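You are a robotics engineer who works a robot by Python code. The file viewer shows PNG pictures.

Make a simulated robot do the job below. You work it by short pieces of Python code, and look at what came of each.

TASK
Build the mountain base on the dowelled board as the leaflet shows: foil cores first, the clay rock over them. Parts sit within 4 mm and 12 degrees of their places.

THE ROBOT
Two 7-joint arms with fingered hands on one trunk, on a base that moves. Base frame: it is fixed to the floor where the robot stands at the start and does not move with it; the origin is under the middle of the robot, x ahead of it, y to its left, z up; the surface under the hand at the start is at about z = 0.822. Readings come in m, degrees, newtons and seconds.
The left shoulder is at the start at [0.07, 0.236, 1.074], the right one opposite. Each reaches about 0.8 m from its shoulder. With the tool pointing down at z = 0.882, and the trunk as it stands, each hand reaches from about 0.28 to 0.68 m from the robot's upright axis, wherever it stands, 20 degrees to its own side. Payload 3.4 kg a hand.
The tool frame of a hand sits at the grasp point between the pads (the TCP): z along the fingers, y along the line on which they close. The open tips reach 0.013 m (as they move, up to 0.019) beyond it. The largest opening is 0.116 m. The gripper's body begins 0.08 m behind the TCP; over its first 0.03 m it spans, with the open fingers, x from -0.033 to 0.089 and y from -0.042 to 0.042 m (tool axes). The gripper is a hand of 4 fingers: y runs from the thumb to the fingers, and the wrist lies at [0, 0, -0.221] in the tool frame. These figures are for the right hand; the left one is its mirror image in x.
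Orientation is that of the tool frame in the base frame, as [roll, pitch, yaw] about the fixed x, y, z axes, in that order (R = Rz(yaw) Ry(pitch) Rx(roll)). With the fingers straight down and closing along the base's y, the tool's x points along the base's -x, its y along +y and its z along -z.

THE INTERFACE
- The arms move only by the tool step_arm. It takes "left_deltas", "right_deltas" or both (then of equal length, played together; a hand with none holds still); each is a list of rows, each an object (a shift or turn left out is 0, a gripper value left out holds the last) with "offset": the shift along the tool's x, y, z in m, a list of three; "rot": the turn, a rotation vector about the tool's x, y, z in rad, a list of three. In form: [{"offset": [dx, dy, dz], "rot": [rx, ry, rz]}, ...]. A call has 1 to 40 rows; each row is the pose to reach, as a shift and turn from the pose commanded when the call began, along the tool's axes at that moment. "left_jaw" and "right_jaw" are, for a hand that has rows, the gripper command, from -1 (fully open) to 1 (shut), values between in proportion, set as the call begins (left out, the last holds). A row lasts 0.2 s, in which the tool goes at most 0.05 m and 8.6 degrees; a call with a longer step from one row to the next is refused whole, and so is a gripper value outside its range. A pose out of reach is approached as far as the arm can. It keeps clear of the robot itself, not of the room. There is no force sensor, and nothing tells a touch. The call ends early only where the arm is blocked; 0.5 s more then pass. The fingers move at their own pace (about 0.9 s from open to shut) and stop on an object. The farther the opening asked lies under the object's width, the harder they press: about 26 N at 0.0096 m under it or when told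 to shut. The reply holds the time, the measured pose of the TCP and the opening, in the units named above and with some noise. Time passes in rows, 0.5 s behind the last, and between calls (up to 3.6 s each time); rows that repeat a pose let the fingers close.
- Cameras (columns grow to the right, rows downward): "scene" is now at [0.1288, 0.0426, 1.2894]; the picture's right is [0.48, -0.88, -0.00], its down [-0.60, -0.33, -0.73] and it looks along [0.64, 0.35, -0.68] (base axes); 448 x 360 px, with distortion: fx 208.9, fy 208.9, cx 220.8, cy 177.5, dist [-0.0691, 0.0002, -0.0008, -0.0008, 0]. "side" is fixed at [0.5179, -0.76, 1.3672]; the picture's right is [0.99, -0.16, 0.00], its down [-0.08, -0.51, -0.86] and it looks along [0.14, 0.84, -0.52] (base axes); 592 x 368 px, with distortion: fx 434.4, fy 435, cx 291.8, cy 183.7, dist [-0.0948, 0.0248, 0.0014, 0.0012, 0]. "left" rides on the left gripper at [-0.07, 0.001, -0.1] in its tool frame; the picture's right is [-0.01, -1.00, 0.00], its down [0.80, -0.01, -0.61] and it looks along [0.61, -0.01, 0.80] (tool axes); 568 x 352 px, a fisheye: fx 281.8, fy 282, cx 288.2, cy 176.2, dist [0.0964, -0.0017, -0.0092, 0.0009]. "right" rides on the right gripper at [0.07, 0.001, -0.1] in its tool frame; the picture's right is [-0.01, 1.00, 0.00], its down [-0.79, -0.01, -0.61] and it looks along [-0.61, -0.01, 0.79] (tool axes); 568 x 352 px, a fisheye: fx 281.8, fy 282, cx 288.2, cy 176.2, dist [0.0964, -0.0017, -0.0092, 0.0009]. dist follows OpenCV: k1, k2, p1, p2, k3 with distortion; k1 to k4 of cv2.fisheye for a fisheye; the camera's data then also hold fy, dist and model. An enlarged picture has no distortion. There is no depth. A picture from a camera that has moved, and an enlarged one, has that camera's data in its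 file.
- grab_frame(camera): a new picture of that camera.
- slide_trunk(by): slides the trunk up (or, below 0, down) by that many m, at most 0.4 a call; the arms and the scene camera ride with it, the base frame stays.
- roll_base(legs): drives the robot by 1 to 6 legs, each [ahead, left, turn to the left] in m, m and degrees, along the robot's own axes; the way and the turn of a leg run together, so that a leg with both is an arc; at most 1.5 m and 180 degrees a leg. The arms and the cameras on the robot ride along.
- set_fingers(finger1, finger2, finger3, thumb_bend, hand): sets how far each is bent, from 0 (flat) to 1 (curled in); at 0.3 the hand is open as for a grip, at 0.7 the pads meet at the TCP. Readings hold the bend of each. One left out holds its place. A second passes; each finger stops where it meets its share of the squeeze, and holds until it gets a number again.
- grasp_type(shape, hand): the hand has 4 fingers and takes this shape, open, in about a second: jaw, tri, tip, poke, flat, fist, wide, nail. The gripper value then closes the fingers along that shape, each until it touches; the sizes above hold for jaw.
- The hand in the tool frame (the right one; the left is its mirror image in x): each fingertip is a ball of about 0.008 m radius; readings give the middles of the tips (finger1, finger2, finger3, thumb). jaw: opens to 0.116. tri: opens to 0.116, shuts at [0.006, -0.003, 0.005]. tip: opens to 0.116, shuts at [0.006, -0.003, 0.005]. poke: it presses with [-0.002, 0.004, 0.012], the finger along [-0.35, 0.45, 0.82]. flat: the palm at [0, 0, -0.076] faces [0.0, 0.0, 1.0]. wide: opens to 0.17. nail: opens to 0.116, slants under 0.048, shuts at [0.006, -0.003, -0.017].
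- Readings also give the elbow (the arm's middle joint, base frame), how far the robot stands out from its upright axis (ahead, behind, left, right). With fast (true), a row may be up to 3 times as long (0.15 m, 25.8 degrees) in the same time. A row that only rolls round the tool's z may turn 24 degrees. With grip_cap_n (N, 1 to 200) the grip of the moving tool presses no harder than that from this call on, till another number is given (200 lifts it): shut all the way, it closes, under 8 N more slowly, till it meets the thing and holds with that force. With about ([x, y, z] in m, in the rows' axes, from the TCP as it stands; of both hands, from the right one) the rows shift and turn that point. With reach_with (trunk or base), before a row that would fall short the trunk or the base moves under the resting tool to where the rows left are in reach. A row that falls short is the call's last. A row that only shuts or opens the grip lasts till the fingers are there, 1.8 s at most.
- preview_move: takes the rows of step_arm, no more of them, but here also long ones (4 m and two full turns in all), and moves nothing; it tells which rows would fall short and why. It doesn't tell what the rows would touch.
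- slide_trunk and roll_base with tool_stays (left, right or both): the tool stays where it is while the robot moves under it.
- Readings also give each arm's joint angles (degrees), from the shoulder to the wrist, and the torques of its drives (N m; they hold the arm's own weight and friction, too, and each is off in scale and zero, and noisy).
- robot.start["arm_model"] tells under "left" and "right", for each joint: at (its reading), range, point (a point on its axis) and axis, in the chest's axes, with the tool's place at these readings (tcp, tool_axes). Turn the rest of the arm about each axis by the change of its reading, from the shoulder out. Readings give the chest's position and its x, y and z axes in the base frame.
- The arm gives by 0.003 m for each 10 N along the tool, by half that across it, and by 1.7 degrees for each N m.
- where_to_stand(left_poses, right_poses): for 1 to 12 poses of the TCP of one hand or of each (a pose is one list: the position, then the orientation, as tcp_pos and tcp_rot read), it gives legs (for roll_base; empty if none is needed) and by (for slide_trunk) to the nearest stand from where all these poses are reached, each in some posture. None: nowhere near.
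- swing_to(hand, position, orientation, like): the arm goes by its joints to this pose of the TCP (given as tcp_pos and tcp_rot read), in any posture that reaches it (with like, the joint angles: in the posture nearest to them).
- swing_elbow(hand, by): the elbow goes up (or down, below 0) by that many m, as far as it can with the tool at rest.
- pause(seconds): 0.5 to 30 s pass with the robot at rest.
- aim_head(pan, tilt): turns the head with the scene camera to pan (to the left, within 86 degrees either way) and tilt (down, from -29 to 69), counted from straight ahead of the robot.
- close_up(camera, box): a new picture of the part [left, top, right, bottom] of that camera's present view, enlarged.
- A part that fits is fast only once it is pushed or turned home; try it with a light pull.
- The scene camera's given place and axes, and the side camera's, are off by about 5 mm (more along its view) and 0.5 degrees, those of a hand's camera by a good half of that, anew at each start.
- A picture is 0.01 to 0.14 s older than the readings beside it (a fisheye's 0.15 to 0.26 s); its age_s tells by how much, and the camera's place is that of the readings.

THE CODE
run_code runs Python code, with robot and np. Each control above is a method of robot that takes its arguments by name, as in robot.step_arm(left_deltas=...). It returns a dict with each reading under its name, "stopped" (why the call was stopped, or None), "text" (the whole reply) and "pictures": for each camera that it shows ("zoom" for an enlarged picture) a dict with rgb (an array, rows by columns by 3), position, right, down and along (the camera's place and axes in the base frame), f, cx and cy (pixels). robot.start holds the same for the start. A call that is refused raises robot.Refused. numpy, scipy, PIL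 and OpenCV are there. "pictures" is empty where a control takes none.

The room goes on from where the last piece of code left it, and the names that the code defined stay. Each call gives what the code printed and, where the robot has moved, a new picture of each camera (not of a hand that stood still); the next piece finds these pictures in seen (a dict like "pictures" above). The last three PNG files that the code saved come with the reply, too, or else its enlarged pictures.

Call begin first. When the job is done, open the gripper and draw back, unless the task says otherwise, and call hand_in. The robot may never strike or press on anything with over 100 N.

Request:
begin()

```text
The code runs in /workdir/runs/start0.
time: 0.0
left_tcp_pos: [0.3744, 0.2491, 1.0802]
left_tcp_rot: [-179.9, -0.1, -179.9]
left_width: 0.116
left_shape: jaw
left_bend: [0.3, 0.3, 0.3, 0.3]
left_fingertips: [[-0.0197, 0.0662, 0.0051], [0.0188, 0.0659, 0.0042], [0.0184, -0.0655, 0.0053], [-0.0183, -0.0661, 0.0054]]
left_joint angles: [121.8, 60.5, -83.5, 110.2, 118.6, -115.2, 147.2]
left_joint torques: [8.72, -3.19, 3.71, -1.73, 0.01, 0.03, 0.04]
left_elbow: [0.2061, 0.4621, 1.1611]
right_tcp_pos: [0.5646, -0.0825, 1.1141]
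right_tcp_rot: [-180.0, 0.0, 180.0]
right_width: 0.1157
right_shape: jaw
right_bend: [0.3, 0.3, 0.3, 0.3]
right_fingertips: [[0.0191, 0.0662, 0.0048], [-0.019, 0.0662, 0.004], [-0.0189, -0.0659, 0.0051], [0.0187, -0.0656, 0.0055]]
right_joint angles: [117.9, -3.2, -88.5, 23.1, -78.3, 115.2, 119.3]
right_joint torques: [14.33, 2.3, 2.0, -0.39, 0.02, 0.06, 0.06]
right_elbow: [0.3095, -0.1927, 1.2038]
trunk travel left (down, up): [-0.581, 0.359]
robot x, y, heading: [-0.0027, -0.0004, 0.1]
stands out: [0.613, 0.263, 0.528, 0.29]
chest position: [0.0034, 0.0016, 1.0744]
chest axes: [[1.0, 0.0, -0.0029], [0.0, 1.0, -0.0011], [0.0029, 0.0011, 1.0]]
head pan, tilt: [28.8, 42.7]
at 0 s; pictures: scene, right, left, side
```

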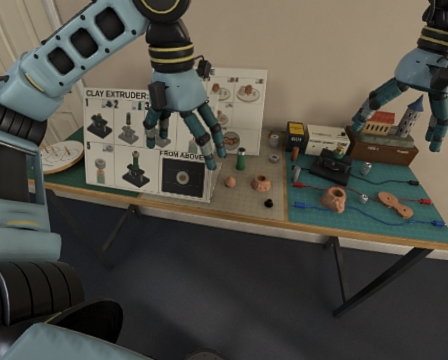

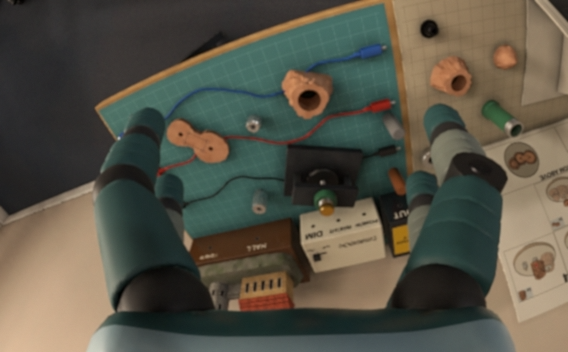

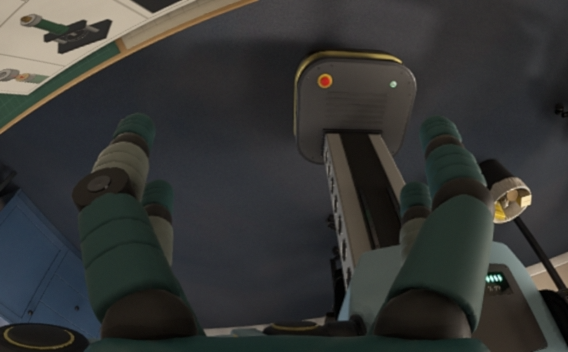

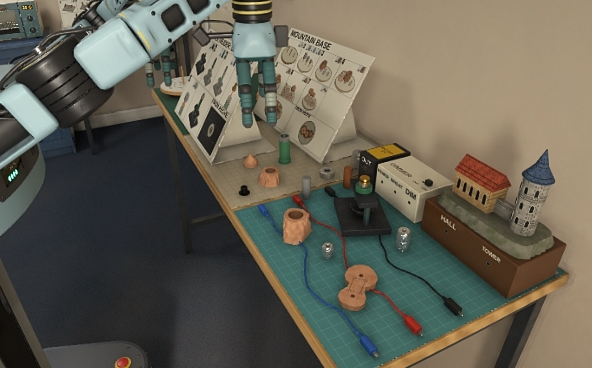

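```python
from PIL import Image
import cv2, json
def save(p,name,scale=1):
    im=Image.fromarray(p['rgb'] if isinstance(p,dict) else p)
    if scale!=1: im=im.resize((int(im.width*scale),int(im.height*scale)),Image.LANCZOS)
    im.save(name)
r=robot.close_up(camera='side',box=[255,20,385,170])
print(r['text'])
print(r['pictures'].keys(), r['pictures']['zoom']['rgb'].shape)
save(r['pictures']['zoom'],'a.png')
r=robot.close_up(camera='scene',box=[190,60,280,170])
save(r['pictures']['zoom'],'b.png')
r=robot.close_up(camera='scene',box=[20,120,110,200])
save(r['pictures']['zoom'],'c.png')
print(robot.start.keys())
print(robot.start['arm_model'])
```

```text
2.44 times; it has an f, cx and cy of its own
dict_keys(['zoom']) (373, 592, 3)
dict_keys(['stopped', 'text', 'time', 'left_tcp_pos', 'left_tcp_rot', 'left_width', 'left_shape', 'left_bend', 'left_fingertips', 'left_joint angles', 'left_joint torques', 'left_elbow', 'right_tcp_pos', 'right_tcp_rot', 'right_width', 'right_shape', 'right_bend', 'right_fingertips', 'right_joint angles', 'right_joint torques', 'right_elbow', 'trunk travel left (down, up)', 'robot x, y, heading', 'stands out', 'chest position', 'chest axes', 'head pan, tilt', 'pictures', 'arm_model'])
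{'left': {'at': [121.75, 60.52, -83.53, 110.23, 118.57, -115.23, 147.2], 'range': [[-66.0, 170.0], [-23.0, 147.0], [-147.0, 147.0], [2.0, 144.0], [-164.0, 164.0], [-115.0, 115.0], [-172.0, 172.0]], 'point': [[0.0669, 0.1681, 0.0005], [0.0669, 0.235, 0.0005], [0.1012, 0.3064, 0.022], [0.2005, 0.4589, 0.0878], [0.2659, 0.4037, 0.1418], [0.3667, 0.2468, 0.2302], [0.367, 0.2468, 0.1752]], 'axis': [[0.0, -1.0, -0.0011], [-0.5287, -0.0009, 0.8488], [-0.4177, -0.8703, -0.2611], [0.6086, -0.0546, -0.7916], [-0.4886, 0.7603, -0.4281], [-0.8401, -0.5424, -0.0044], [-0.0048, -0.0007, 1.0]], 'slides': [False, False, False, False, False, False, False], 'tcp': [0.3678, 0.2469, 0.0088], 'tool_axes': [[-1.0, -0.0008, -0.0048], [-0.0008, 1.0, 0.0007], [0.0048, 0.0007, -1.0]]}, 'right': {'at': [117.87, -3.19, -88.45, 23.06, -78.27, 115.22, 119.32], 'range': [[-66.0, 170.0], [-23.0, 147.0], [-147.0, 147.0], [2.0, 144.0], [-164.0, 164.0], [-115.0, 115.0], [-172.0, 172.0]], 'point': [[0.0669, -0.1703, 0.0001], [0.0669, -0.2372, 0.0], [0.1392, -0.2327, 0.0385], [0.3062, -0.1935, 0.1284], [0.3941, -0.1764, 0.1756], [0.5565, -0.0852, 0.2646], [0.5568, -0.0851, 0.2096]], 'axis': [[0.0, -1.0, -0.0011], [0.47, 0.0009, -0.8827], [0.8813, 0.0551, 0.4693], [-0.4685, -0.0279, 0.883], [0.7867, 0.4416, 0.4314], [-0.4889, 0.8724, -0.0015], [0.0058, 0.0016, -1.0]], 'slides': [False, False, False, False, False, False, False], 'tcp': [0.5578, -0.0849, 0.0432], 'tool_axes': [[-1.0, 0.001, -0.0058], [0.001, 1.0, 0.0016], [0.0058, 0.0016, -1.0]]}}
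at 0 s; pictures: a.png, b.png, c.png
```

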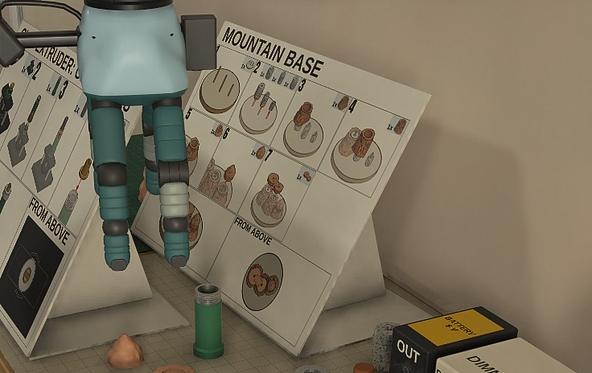

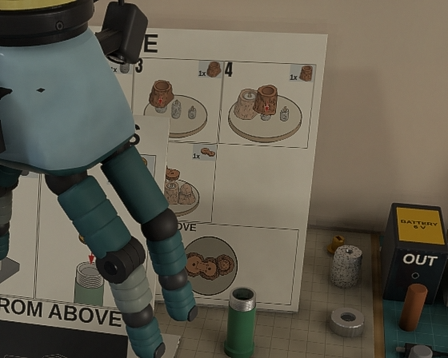

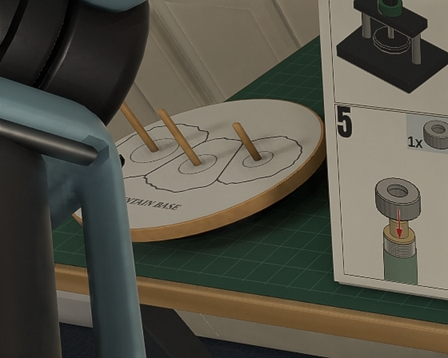

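```python
from scipy.spatial.transform import Rotation as Rot
print({k:(v if k!='rgb' else v.shape) for k,v in robot.start['pictures']['scene'].items()})
print({k:(v if k!='rgb' else v.shape) for k,v in robot.start['pictures']['right'].items()})
print({k:(v if k!='rgb' else v.shape) for k,v in r['pictures']['zoom'].items()})
def Kof(p): return np.array([[p['f'],0,p['cx']],[0,p.get('fy',p['f']),p['cy']],[0,0,1.]])
def Rof(p): return np.array([p['right'],p['down'],p['along']],float).T
def ray(p,u,v):
    pt=np.array([[[u,v]]],float)
    d=p.get('dist')
    if d is None: n=np.array([(u-p['cx'])/p['f'],(v-p['cy'])/p.get('fy',p['f'])])
    elif 'fish' in str(p.get('model')): n=cv2.fisheye.undistortPoints(pt,Kof(p),np.array(d,float))[0,0]
    else: n=cv2.undistortPoints(pt,Kof(p),np.array(d,float))[0,0]
    w=Rof(p)@np.array([n[0],n[1],1.]); return np.array(p['position'],float), w/np.linalg.norm(w)
def onz(p,u,v,z=0.822):
    o,w=ray(p,u,v); return o+w*(z-o[2])/w[2]
def proj(p,X):
    X=np.atleast_2d(np.array(X,float)); c=(X-np.array(p['position']))@np.linalg.inv(Rof(p)).T
    d=p.get('dist')
    if d is None: return np.c_[p['f']*c[:,0]/c[:,2]+p['cx'],p.get('fy',p['f'])*c[:,1]/c[:,2]+p['cy']]
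    if 'fish' in str(p.get('model')): return cv2.fisheye.projectPoints(c[None],np.zeros(3),np.zeros(3),Kof(p),np.array(d,float))[0][0]
    return cv2.projectPoints(c[None],np.zeros(3),np.zeros(3),Kof(p),np.array(d,float))[0][:,0]
def tri(obs):
    A=np.zeros((3,3));b=np.zeros(3);R=[]
    for p,u,v in obs:
        o,w=ray(p,u,v);M=np.eye(3)-np.outer(w,w);A+=M;b+=M@o;R.append((M,o))
    X=np.linalg.solve(A,b); return X,[float(np.linalg.norm(M@(X-o))) for M,o in R]
np.set_printoptions(precision=4,suppress=True,linewidth=160)
S=robot.start['pictures']
for n,(u,v) in dict(board=(60,158),edgeL=(46,187),edgeM=(286,229),edgeR=(440,247),rockA=(333,206),rockB=(261,187),cone=(230,185),bridge=(396,206),foil=(363,201),foil2=(366,170),foil3=(273,141),leafletL=(86,186),leafletR=(208,202),mleafR=(258,156)).items():
    print(n,onz(S['scene'],u,v))
for n,(u,v) in dict(corner=(325,368),corner2=(568,276),rockA=(297,238),rockB=(269,182),cone=(250,163),bridge=(357,290),foil=(327,255),foil2=(402,247),farL=(150,88)).items():
    print(n,onz(S['side'],u,v))
```

```text
{'position': array([0.1288, 0.0426, 1.2894]), 'right': array([ 4.819e-01, -8.762e-01, -5.000e-04]), 'down': array([-0.5959, -0.3273, -0.7333]), 'along': array([ 0.6424,  0.3536, -0.6799]), 'f': 208.9, 'cx': 220.8, 'cy': 177.5, 'fy': 208.9, 'dist': array([-0.0691,  0.0002, -0.0008, -0.0008,  0.    ]), 'model': 'radial', 'age_s': 0.047, 'rgb': (360, 448, 3)}
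{'position': array([ 0.494 , -0.0817,  1.2141]), 'right': array([ 1.050e-02,  9.999e-01, -8.000e-04]), 'down': array([ 0.7947, -0.0078,  0.607 ]), 'along': array([ 0.607 , -0.0071, -0.7947]), 'f': 281.8, 'cx': 288.2, 'cy': 176.2, 'fy': 282.0, 'dist': array([ 0.0964, -0.0017, -0.0092,  0.0009]), 'model': 'fisheye', 'age_s': 0.194, 'rgb': (352, 568, 3)}
{'position': array([0.1288, 0.0426, 1.2894]), 'right': array([ 4.819e-01, -8.762e-01, -5.000e-04]), 'down': array([-0.5959, -0.3273, -0.7333]), 'along': array([ 0.6424,  0.3536, -0.6799]), 'f': 863.4, 'cx': 907.6, 'cy': 257.1, 'age_s': 0.047, 'rgb': (358, 448, 3)}
board [0.369  0.8803 0.822 ]
edgeL [0.2518 0.7687 0.822 ]
edgeM [0.4786 0.0399 0.822 ]
edgeR [ 0.6118 -0.349   0.822 ]
rockA [ 0.6209 -0.0615  0.822 ]
rockB [0.5928 0.1536 0.822 ]
cone [0.5538 0.2433 0.822 ]
bridge [ 0.7138 -0.2392  0.822 ]
foil [ 0.6859 -0.1431  0.822 ]
foil2 [ 0.8532 -0.1486  0.822 ]
foil3 [0.8653 0.2043 0.822 ]
leafletL [0.3241 0.6491 0.822 ]
leafletR [0.46   0.2677 0.822 ]
mleafR [0.7398 0.2211 0.822 ]
corner [ 0.6266 -0.3835  0.822 ]
corner2 [ 1.1119 -0.2758  0.822 ]
rockA [ 0.6375 -0.0809  0.822 ]
rockB [0.6069 0.1451 0.822 ]
cone [0.5686 0.2496 0.822 ]
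bridge [ 0.7158 -0.2401  0.822 ]
foil [ 0.6853 -0.1413  0.822 ]
foil2 [ 0.8362 -0.1423  0.822 ]
farL [0.2281 0.9276 0.822 ]
at 0 s; pictures: none, as the robot has not moved
```

```python
r=robot.slide_trunk(by=0.15); print(r['text'])
r=robot.aim_head(pan=20,tilt=40)
r=robot.grab_frame(camera='scene'); save(r['pictures']['scene'],'a.png',2)
```

```text
time: 2.4
left_tcp_pos: [0.374, 0.2506, 1.2291]
left_tcp_rot: [-179.8, -0.1, -179.8]
left_width: 0.116
left_shape: jaw
left_bend: [0.3, 0.3, 0.3, 0.3]
left_fingertips: [[-0.0197, 0.0662, 0.0051], [0.0188, 0.0659, 0.0042], [0.0184, -0.0655, 0.0053], [-0.0183, -0.0661, 0.0054]]
left_joint angles: [121.8, 60.7, -83.5, 110.3, 118.7, -115.3, 147.2]
left_joint torques: [9.22, -3.89, 3.91, -1.77, 0.1, 0.01, 0.07]
left_elbow: [0.2037, 0.4614, 1.3104]
right_tcp_pos: [0.5645, -0.0829, 1.2639]
right_tcp_rot: [-179.9, -0.1, 180.0]
right_width: 0.1157
right_shape: jaw
right_bend: [0.3, 0.3, 0.3, 0.3]
right_fingertips: [[0.0191, 0.0662, 0.0048], [-0.019, 0.0662, 0.004], [-0.0189, -0.0659, 0.0051], [0.0187, -0.0656, 0.0055]]
right_joint angles: [117.8, -3.6, -87.8, 22.2, -79.1, 115.5, 118.9]
right_joint torques: [14.75, 1.99, 2.49, -0.47, -0.01, 0.13, 0.1]
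right_elbow: [0.3071, -0.1903, 1.3528]
trunk travel left (down, up): [-0.731, 0.209]
robot x, y, heading: [-0.0027, -0.0004, 0.1]
stands out: [0.614, 0.263, 0.529, 0.29]
chest position: [0.0035, 0.0019, 1.2234]
chest axes: [[1.0, 0.0, -0.003], [0.0, 1.0, -0.0014], [0.003, 0.0014, 1.0]]
head pan, tilt: [28.8, 42.7]
at 4 s; pictures: scene, right, left, side, a.png
```

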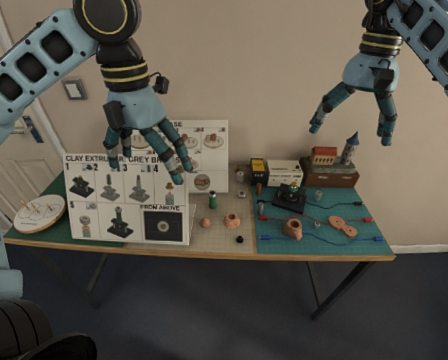

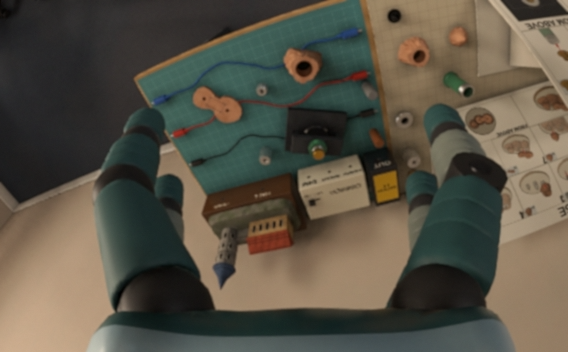

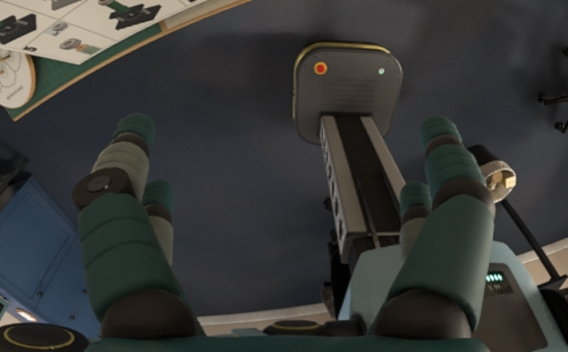

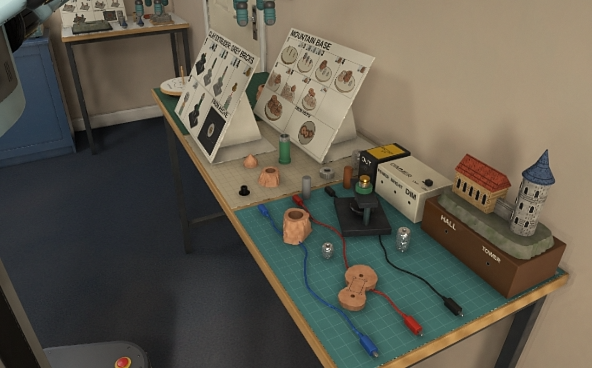

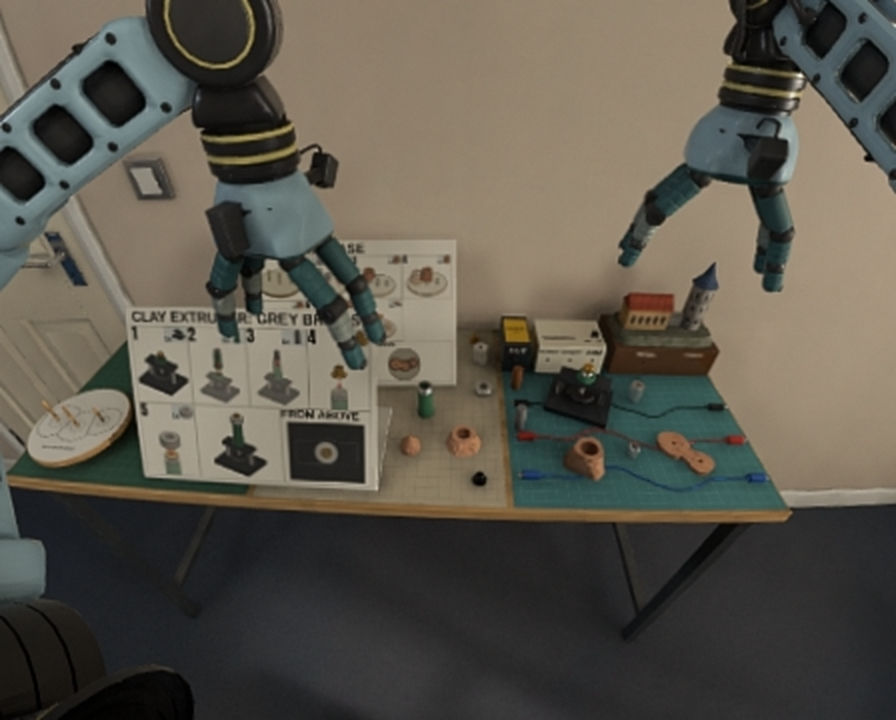

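```python
def zoom(cam,box,name=None,scale=1):
    r=robot.close_up(camera=cam,box=[int(round(b)) for b in box]); p=r['pictures']['zoom']
    if name: save(p,name,scale)
    return p
z1=zoom('side',[270,25,376,91],'a.png',2)
z2=zoom('side',[255,65,355,127],'b.png',2)
z3=zoom('side',[250,95,350,165],'c.png',2)
```

```text
at 4 s; pictures: a.png, b.png, c.png
```

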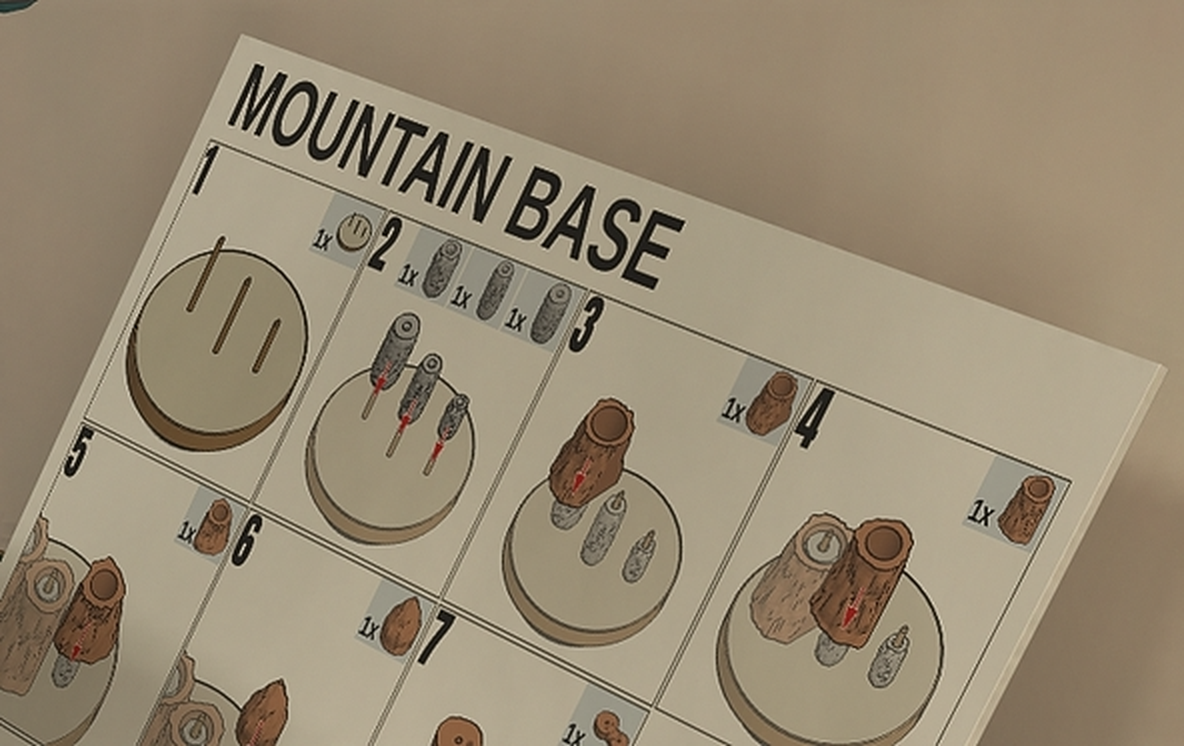

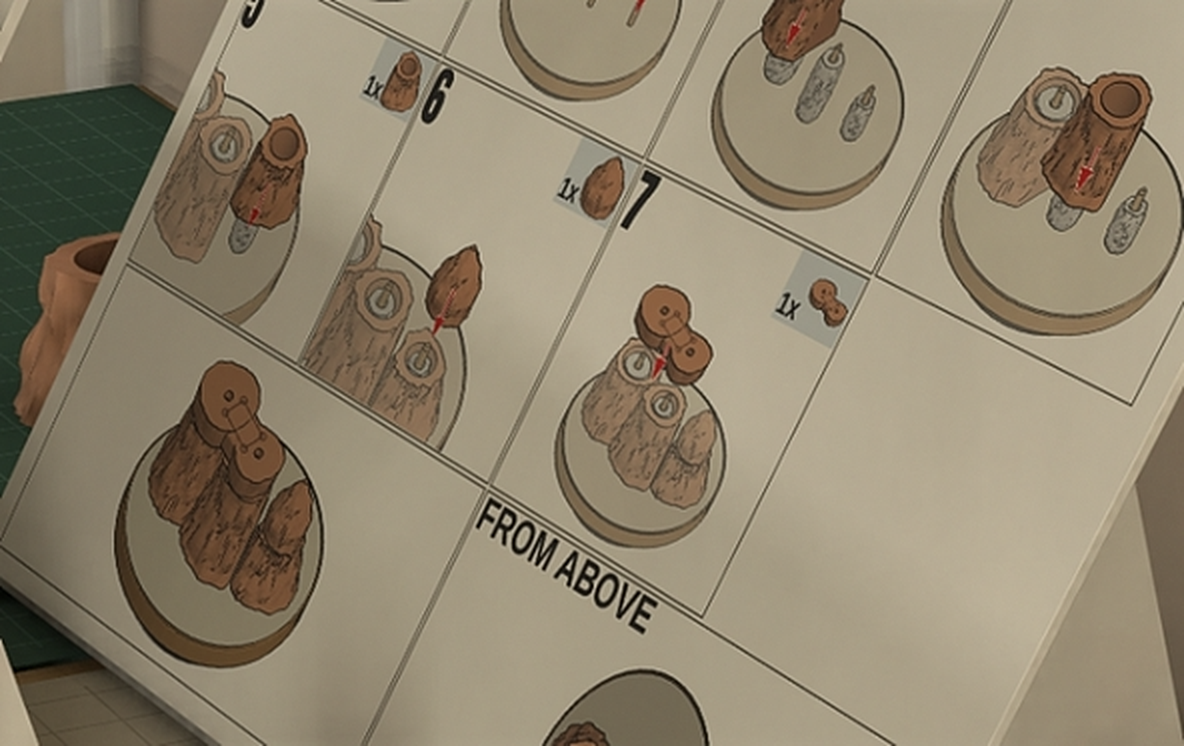

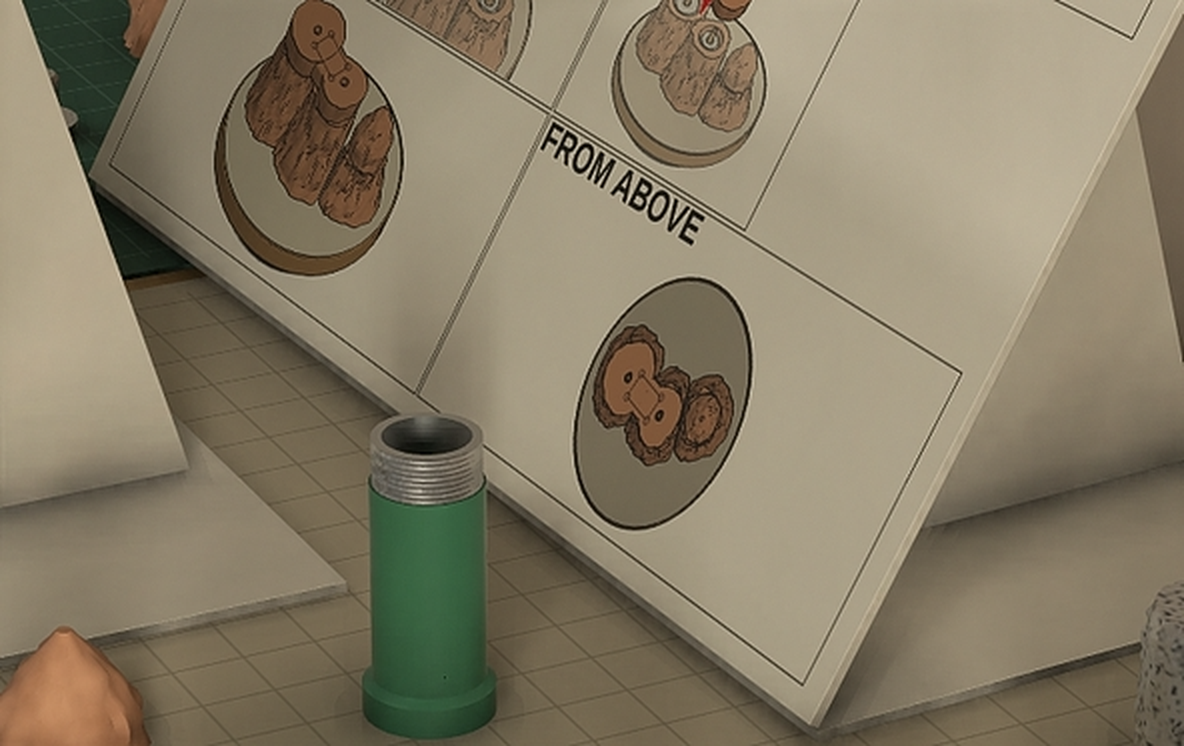

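```python
z1=zoom('side',[270,195,430,320],'a.png',2)
z2=zoom('side',[225,125,375,215],'b.png',2)
z3=zoom('side',[150,50,280,130],'c.png',2)
```

```text
at 4 s; pictures: a.png, b.png, c.png
```

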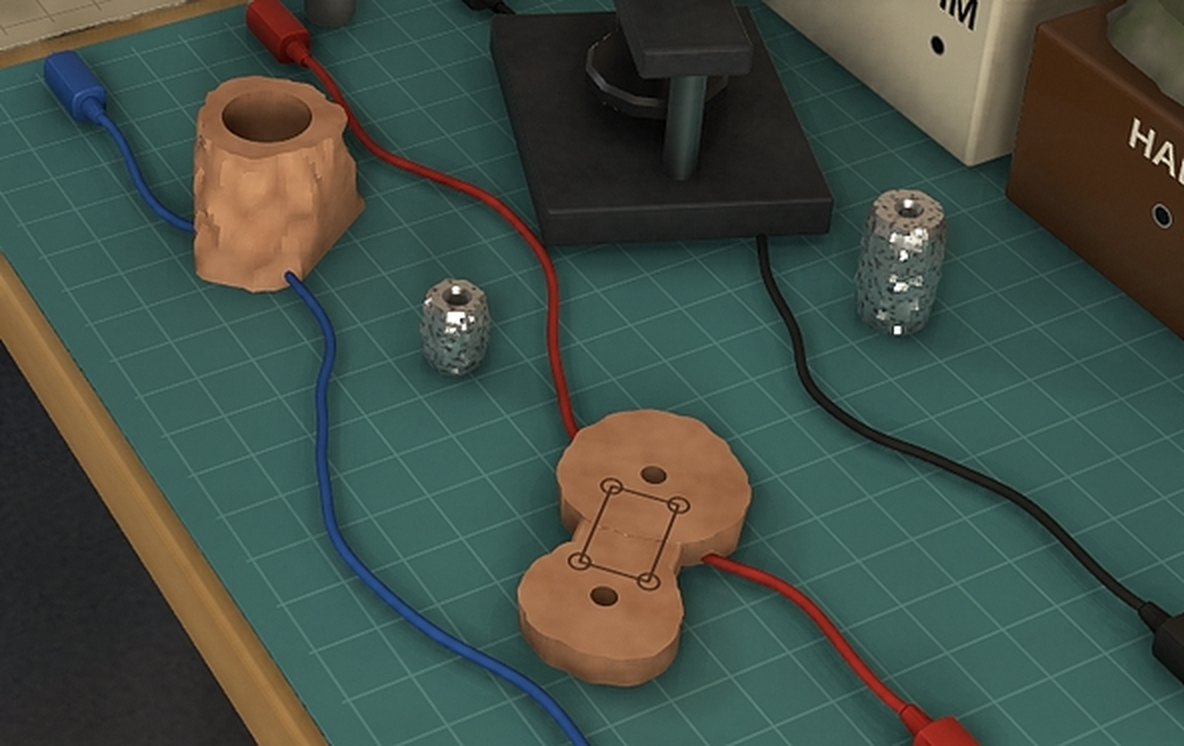

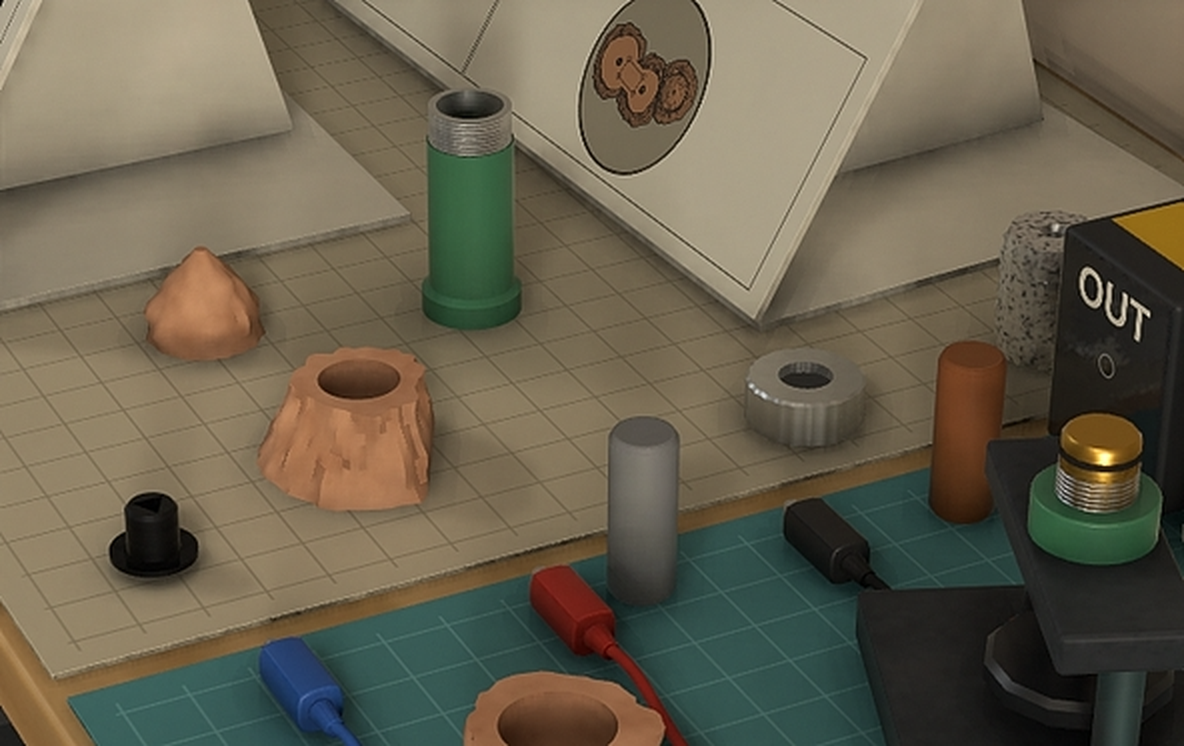

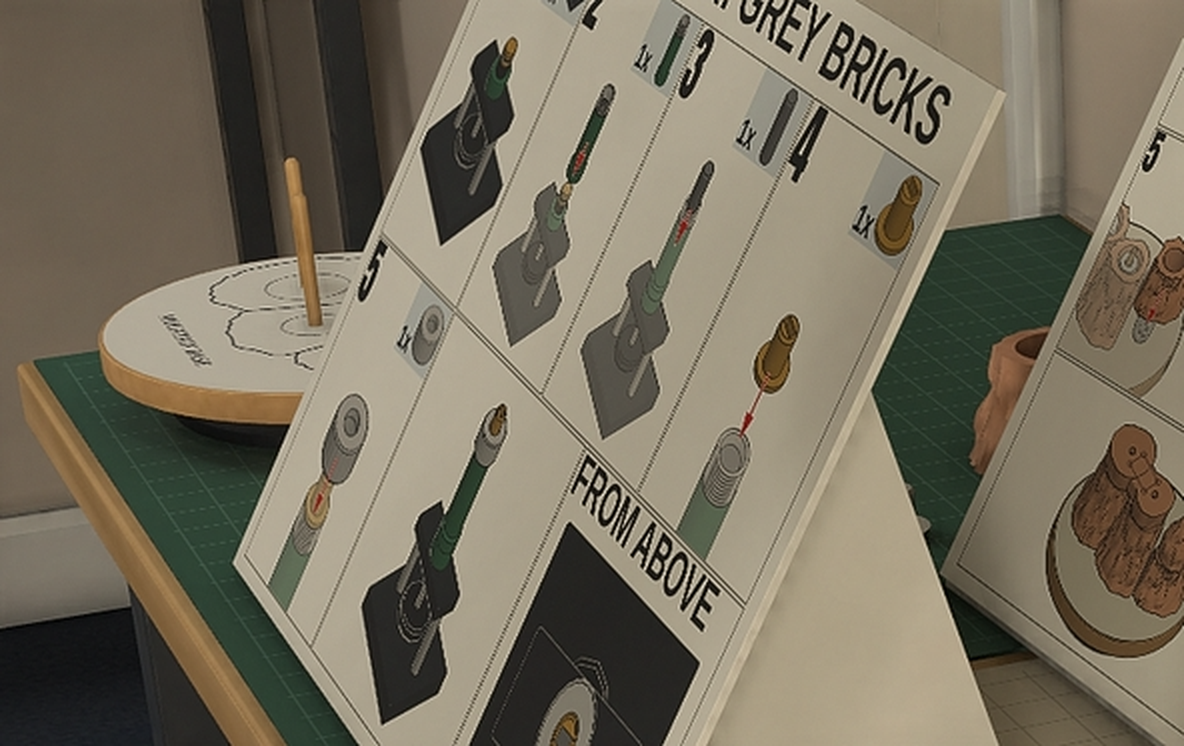

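```python
r=robot.aim_head(pan=80,tilt=45); print(r['pictures'].keys())
r=robot.grab_frame(camera='scene'); save(r['pictures']['scene'],'a.png',2); PL=r['pictures']['scene']
r=robot.aim_head(pan=-70,tilt=45)
r=robot.grab_frame(camera='scene'); save(r['pictures']['scene'],'b.png',2); PR=r['pictures']['scene']
r=robot.aim_head(pan=20,tilt=65)
r=robot.grab_frame(camera='scene'); save(r['pictures']['scene'],'c.png',2); PD=r['pictures']['scene']
```

```text
dict_keys([])
at 10 s; pictures: scene, side, a.png, b.png, c.png
```

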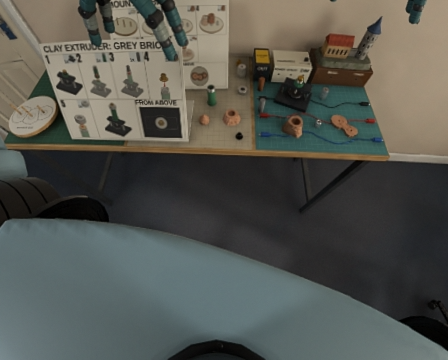

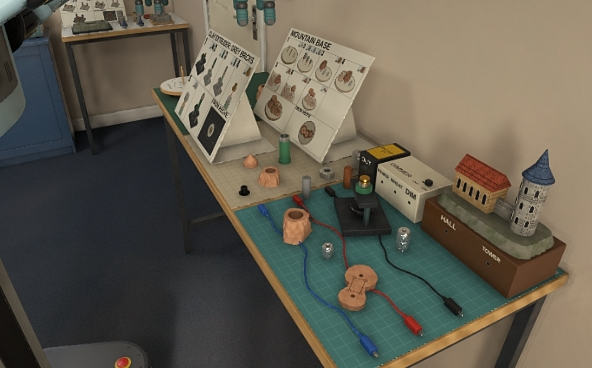

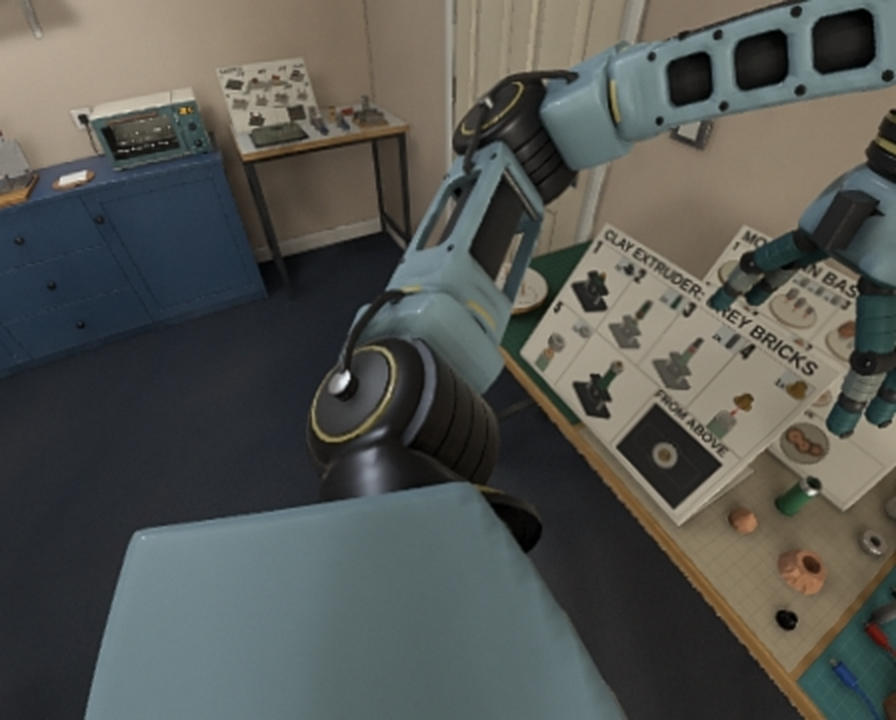

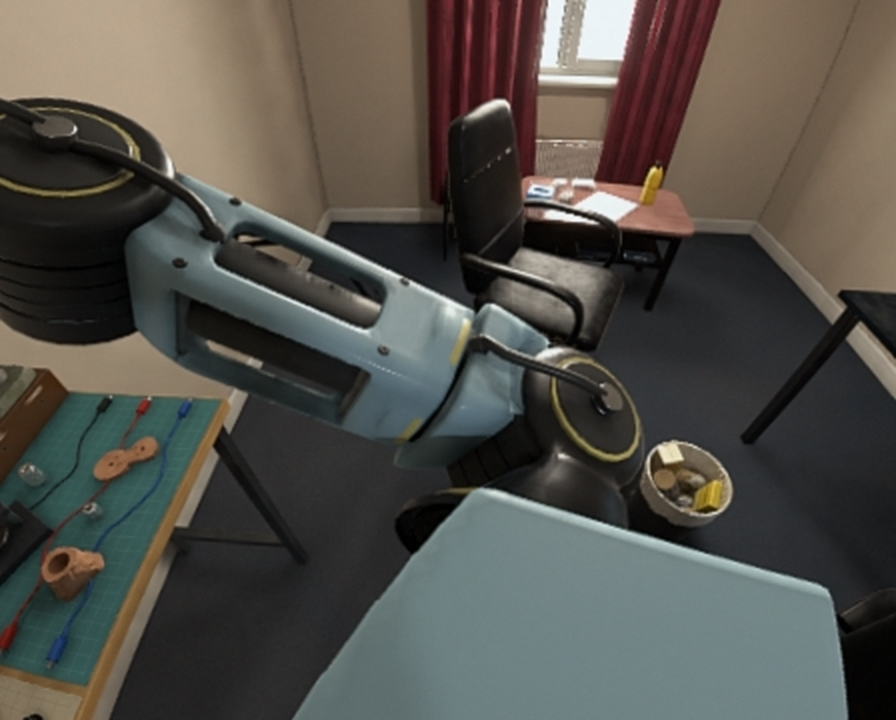

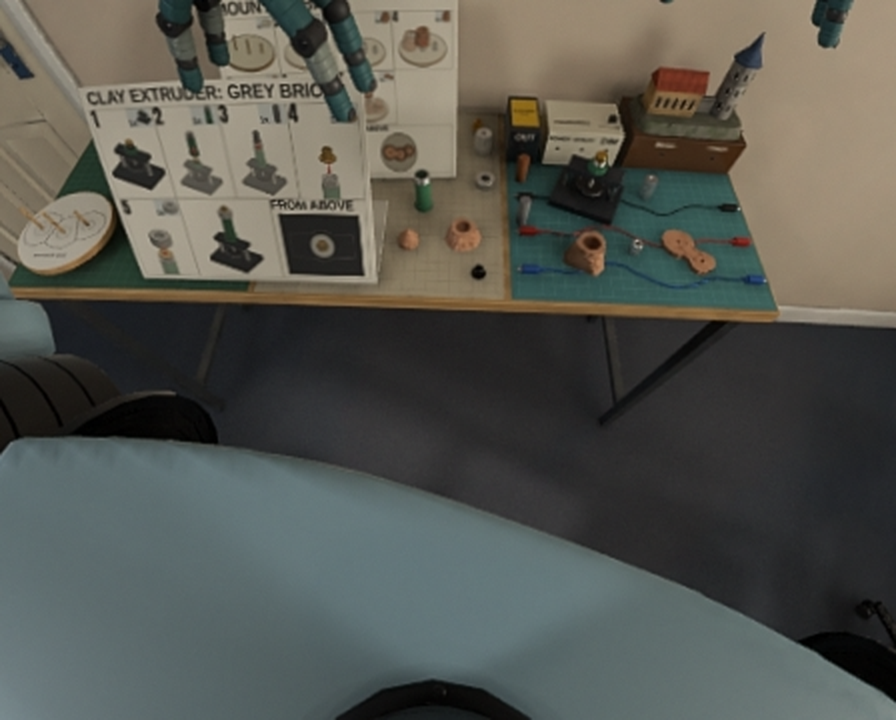

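```python
for n,(u,v) in dict(bin=(683,500),binnear=(660,530),leg=(302,562),deskleg=(746,440),chair=(560,340)).items(): print(n,onz(PR,u/2,v/2,0.0))
print('bin top',onz(PR,685/2,482/2,0.3))
for n,(u,v) in dict(cab=(265,297),cab2=(5,375),leg=(290,285),wall=(410,235)).items(): print(n,onz(PL,u/2,v/2,0.0))
for n,(u,v) in dict(legR=(602,422),legL=(218,405),caster=(866,607)).items(): print(n,onz(PD,u/2,v/2,0.0))
a=onz(PD,12/2,287/2); b=onz(PD,777/2,311/2); print(a,b,np.degrees(np.arctan2(*(a-b)[[1,0]]))-90)
print(tri([(PD,78/2,85/2),(seen['side'],212,29)]))
print(tri([(PD,357/2,80/2),(seen['side'],260,60)]))
print(tri([(S['scene'],268,69),(seen['side'],375,57)]))
print(tri([(PD,762/2,33/2),(seen['side'],547,149)]))
```

```text
bin [-0.5332 -1.0193  0.    ]
binnear [-0.4505 -0.8727  0.    ]
leg [ 0.6705 -0.3592  0.    ]
deskleg [-0.8069 -1.3909  0.    ]
chair [ 0.0399 -1.7342  0.    ]
bin top [-0.4122 -0.8865  0.3   ]
cab [-0.5972  2.1312  0.    ]
cab2 [-1.8871  1.7401  0.    ]
leg [-0.4631  2.2234  0.    ]
wall [0.305  2.6702 0.    ]
legR [ 0.6761 -0.3712  0.    ]
legL [ 0.267   0.9336 -0.    ]
caster [ 0.3501 -1.353   0.    ]
[0.2277 0.91   0.822 ] [ 0.6447 -0.3998  0.822 ] 17.659916052055564
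(array([0.4903, 0.7302, 1.0725]), [0.0010937888721033603, 0.0010937888721035678])
(array([0.6104, 0.3255, 1.0706]), [0.001694099028274805, 0.0016940990282748988])
(array([0.8945, 0.2748, 1.0817]), [0.00011552975901302184, 0.00011552975901287374])
(array([ 1.0154, -0.228 ,  1.0639]), [0.0023721908232680207, 0.0023721908232681266])
at 10 s; pictures: none, as the robot has not moved
```

```python
H0=np.radians(17.7); RT=Rot.from_euler('z',H0).as_matrix()
def T2W(p): return RT@np.array(p,float)
def W2T(p): return RT.T@np.array(p,float)
last={}
def upd(r):
    global last
    if 'left_tcp_pos' in r: last=r
    return r
def brief(r=None):
    r=r or last
    b=r['robot x, y, heading']
    print('t',r['time'],'stopped',r['stopped'],'base',b,'baseT',W2T([b[0],b[1],0])[:2],'chest z',r['chest position'][2])
    for h in('left','right'):
        R=RT.T@Rot.from_euler('xyz',r[h+'_tcp_rot'],degrees=True).as_matrix()
        print(' ',h,'T',W2T(r[h+'_tcp_pos']),'rpyT',Rot.from_matrix(R).as_euler('xyz',degrees=True).round(1),'w',r[h+'_width'],'q',r[h+'_joint angles'])
r=upd(robot.roll_base(legs=[[0,0,17.6],[0,0.62,0]])); print(r['text'])
r=upd(robot.aim_head(pan=0,tilt=45)); brief()
r=robot.grab_frame(camera='scene'); save(r['pictures']['scene'],'a.png',2)
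```

```text
time: 14.7
left_tcp_pos: [0.0949, 0.9386, 1.2297]
left_tcp_rot: [-179.8, -0.1, -162.4]
left_width: 0.116
left_shape: jaw
left_bend: [0.3, 0.3, 0.3, 0.3]
left_fingertips: [[-0.0197, 0.0662, 0.0051], [0.0188, 0.0659, 0.0042], [0.0184, -0.0655, 0.0053], [-0.0183, -0.0661, 0.0054]]
left_joint angles: [121.8, 60.3, -83.5, 110.2, 118.8, -115.2, 147.5]
left_joint torques: [8.82, -4.05, 3.77, -1.64, 0.04, 0.07, 0.07]
left_elbow: [-0.1307, 1.0851, 1.3115]
right_tcp_pos: [0.3766, 0.6784, 1.2647]
right_tcp_rot: [-179.8, -0.1, -162.5]
right_width: 0.1157
right_shape: jaw
right_bend: [0.3, 0.3, 0.3, 0.3]
right_fingertips: [[0.0191, 0.0662, 0.0048], [-0.019, 0.0662, 0.004], [-0.0189, -0.0659, 0.0051], [0.0187, -0.0656, 0.0055]]
right_joint angles: [117.8, -3.4, -87.8, 22.3, -79.1, 115.6, 118.8]
right_joint torques: [14.27, 3.24, 2.23, -0.23, -0.03, 0.09, 0.13]
right_elbow: [0.1643, 0.4988, 1.3499]
trunk travel left (down, up): [-0.731, 0.209]
robot x, y, heading: [-0.1875, 0.5811, 17.3]
stands out: [0.614, 0.263, 0.531, 0.288]
chest position: [-0.1847, 0.5907, 1.223]
chest axes: [[0.9533, 0.3021, -0.0029], [-0.3021, 0.9533, -0.0035], [0.0017, 0.0042, 1.0]]
head pan, tilt: [20.0, 64.9]
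t 15.9 stopped None base [-0.1874, 0.5806, 17.3] baseT [-0.002   0.6101] chest z 1.2245
  left T [0.3749 0.8629 1.2311] rpyT [-179.8   -0.1  179.9] w 0.116 q [121.8, 60.6, -83.5, 110.2, 118.7, -115.3, 147.2]
  right T [0.5654 0.5302 1.2639] rpyT [-179.9   -0.1  179.8] w 0.1157 q [117.8, -3.7, -87.8, 22.1, -79.1, 115.6, 118.8]
at 16 s; pictures: scene, right, left, side, a.png
```

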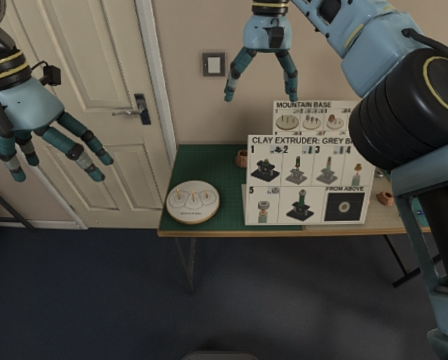

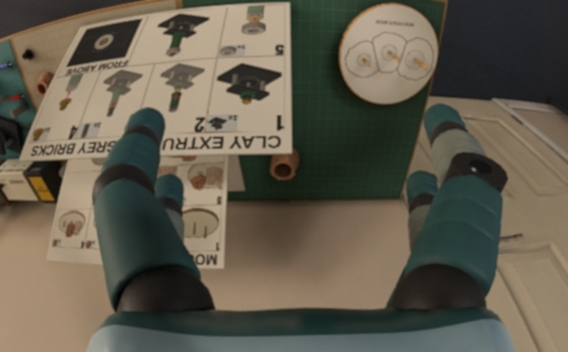

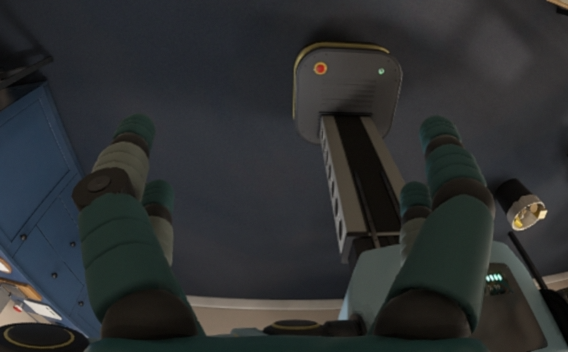

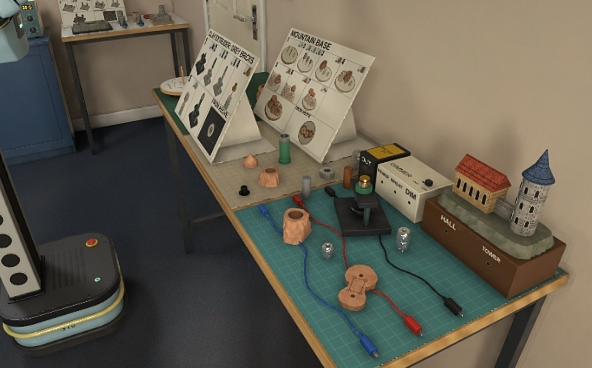

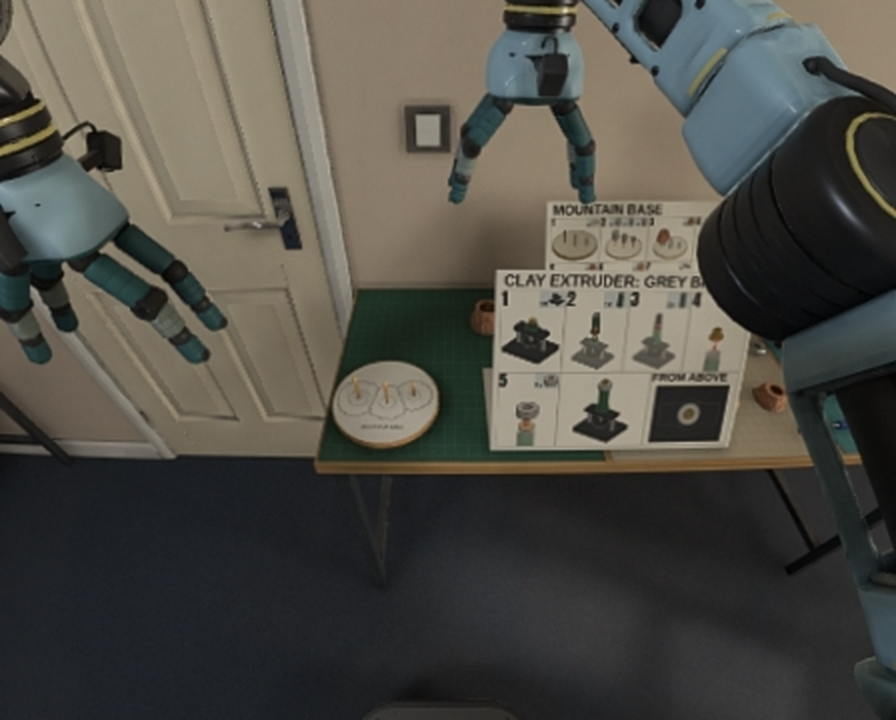

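```python
B1=zoom('scene',[157,172,232,232],'a.png',2)
B2=zoom('right',[320,0,470,110],'b.png',2)
B3=zoom('right',[235,130,335,200],'c.png',2)
print(B1['f'],B2['f'],B3['f'])
```

```text
1232.8 820.8 1577.3
at 16 s; pictures: a.png, b.png, c.png
```

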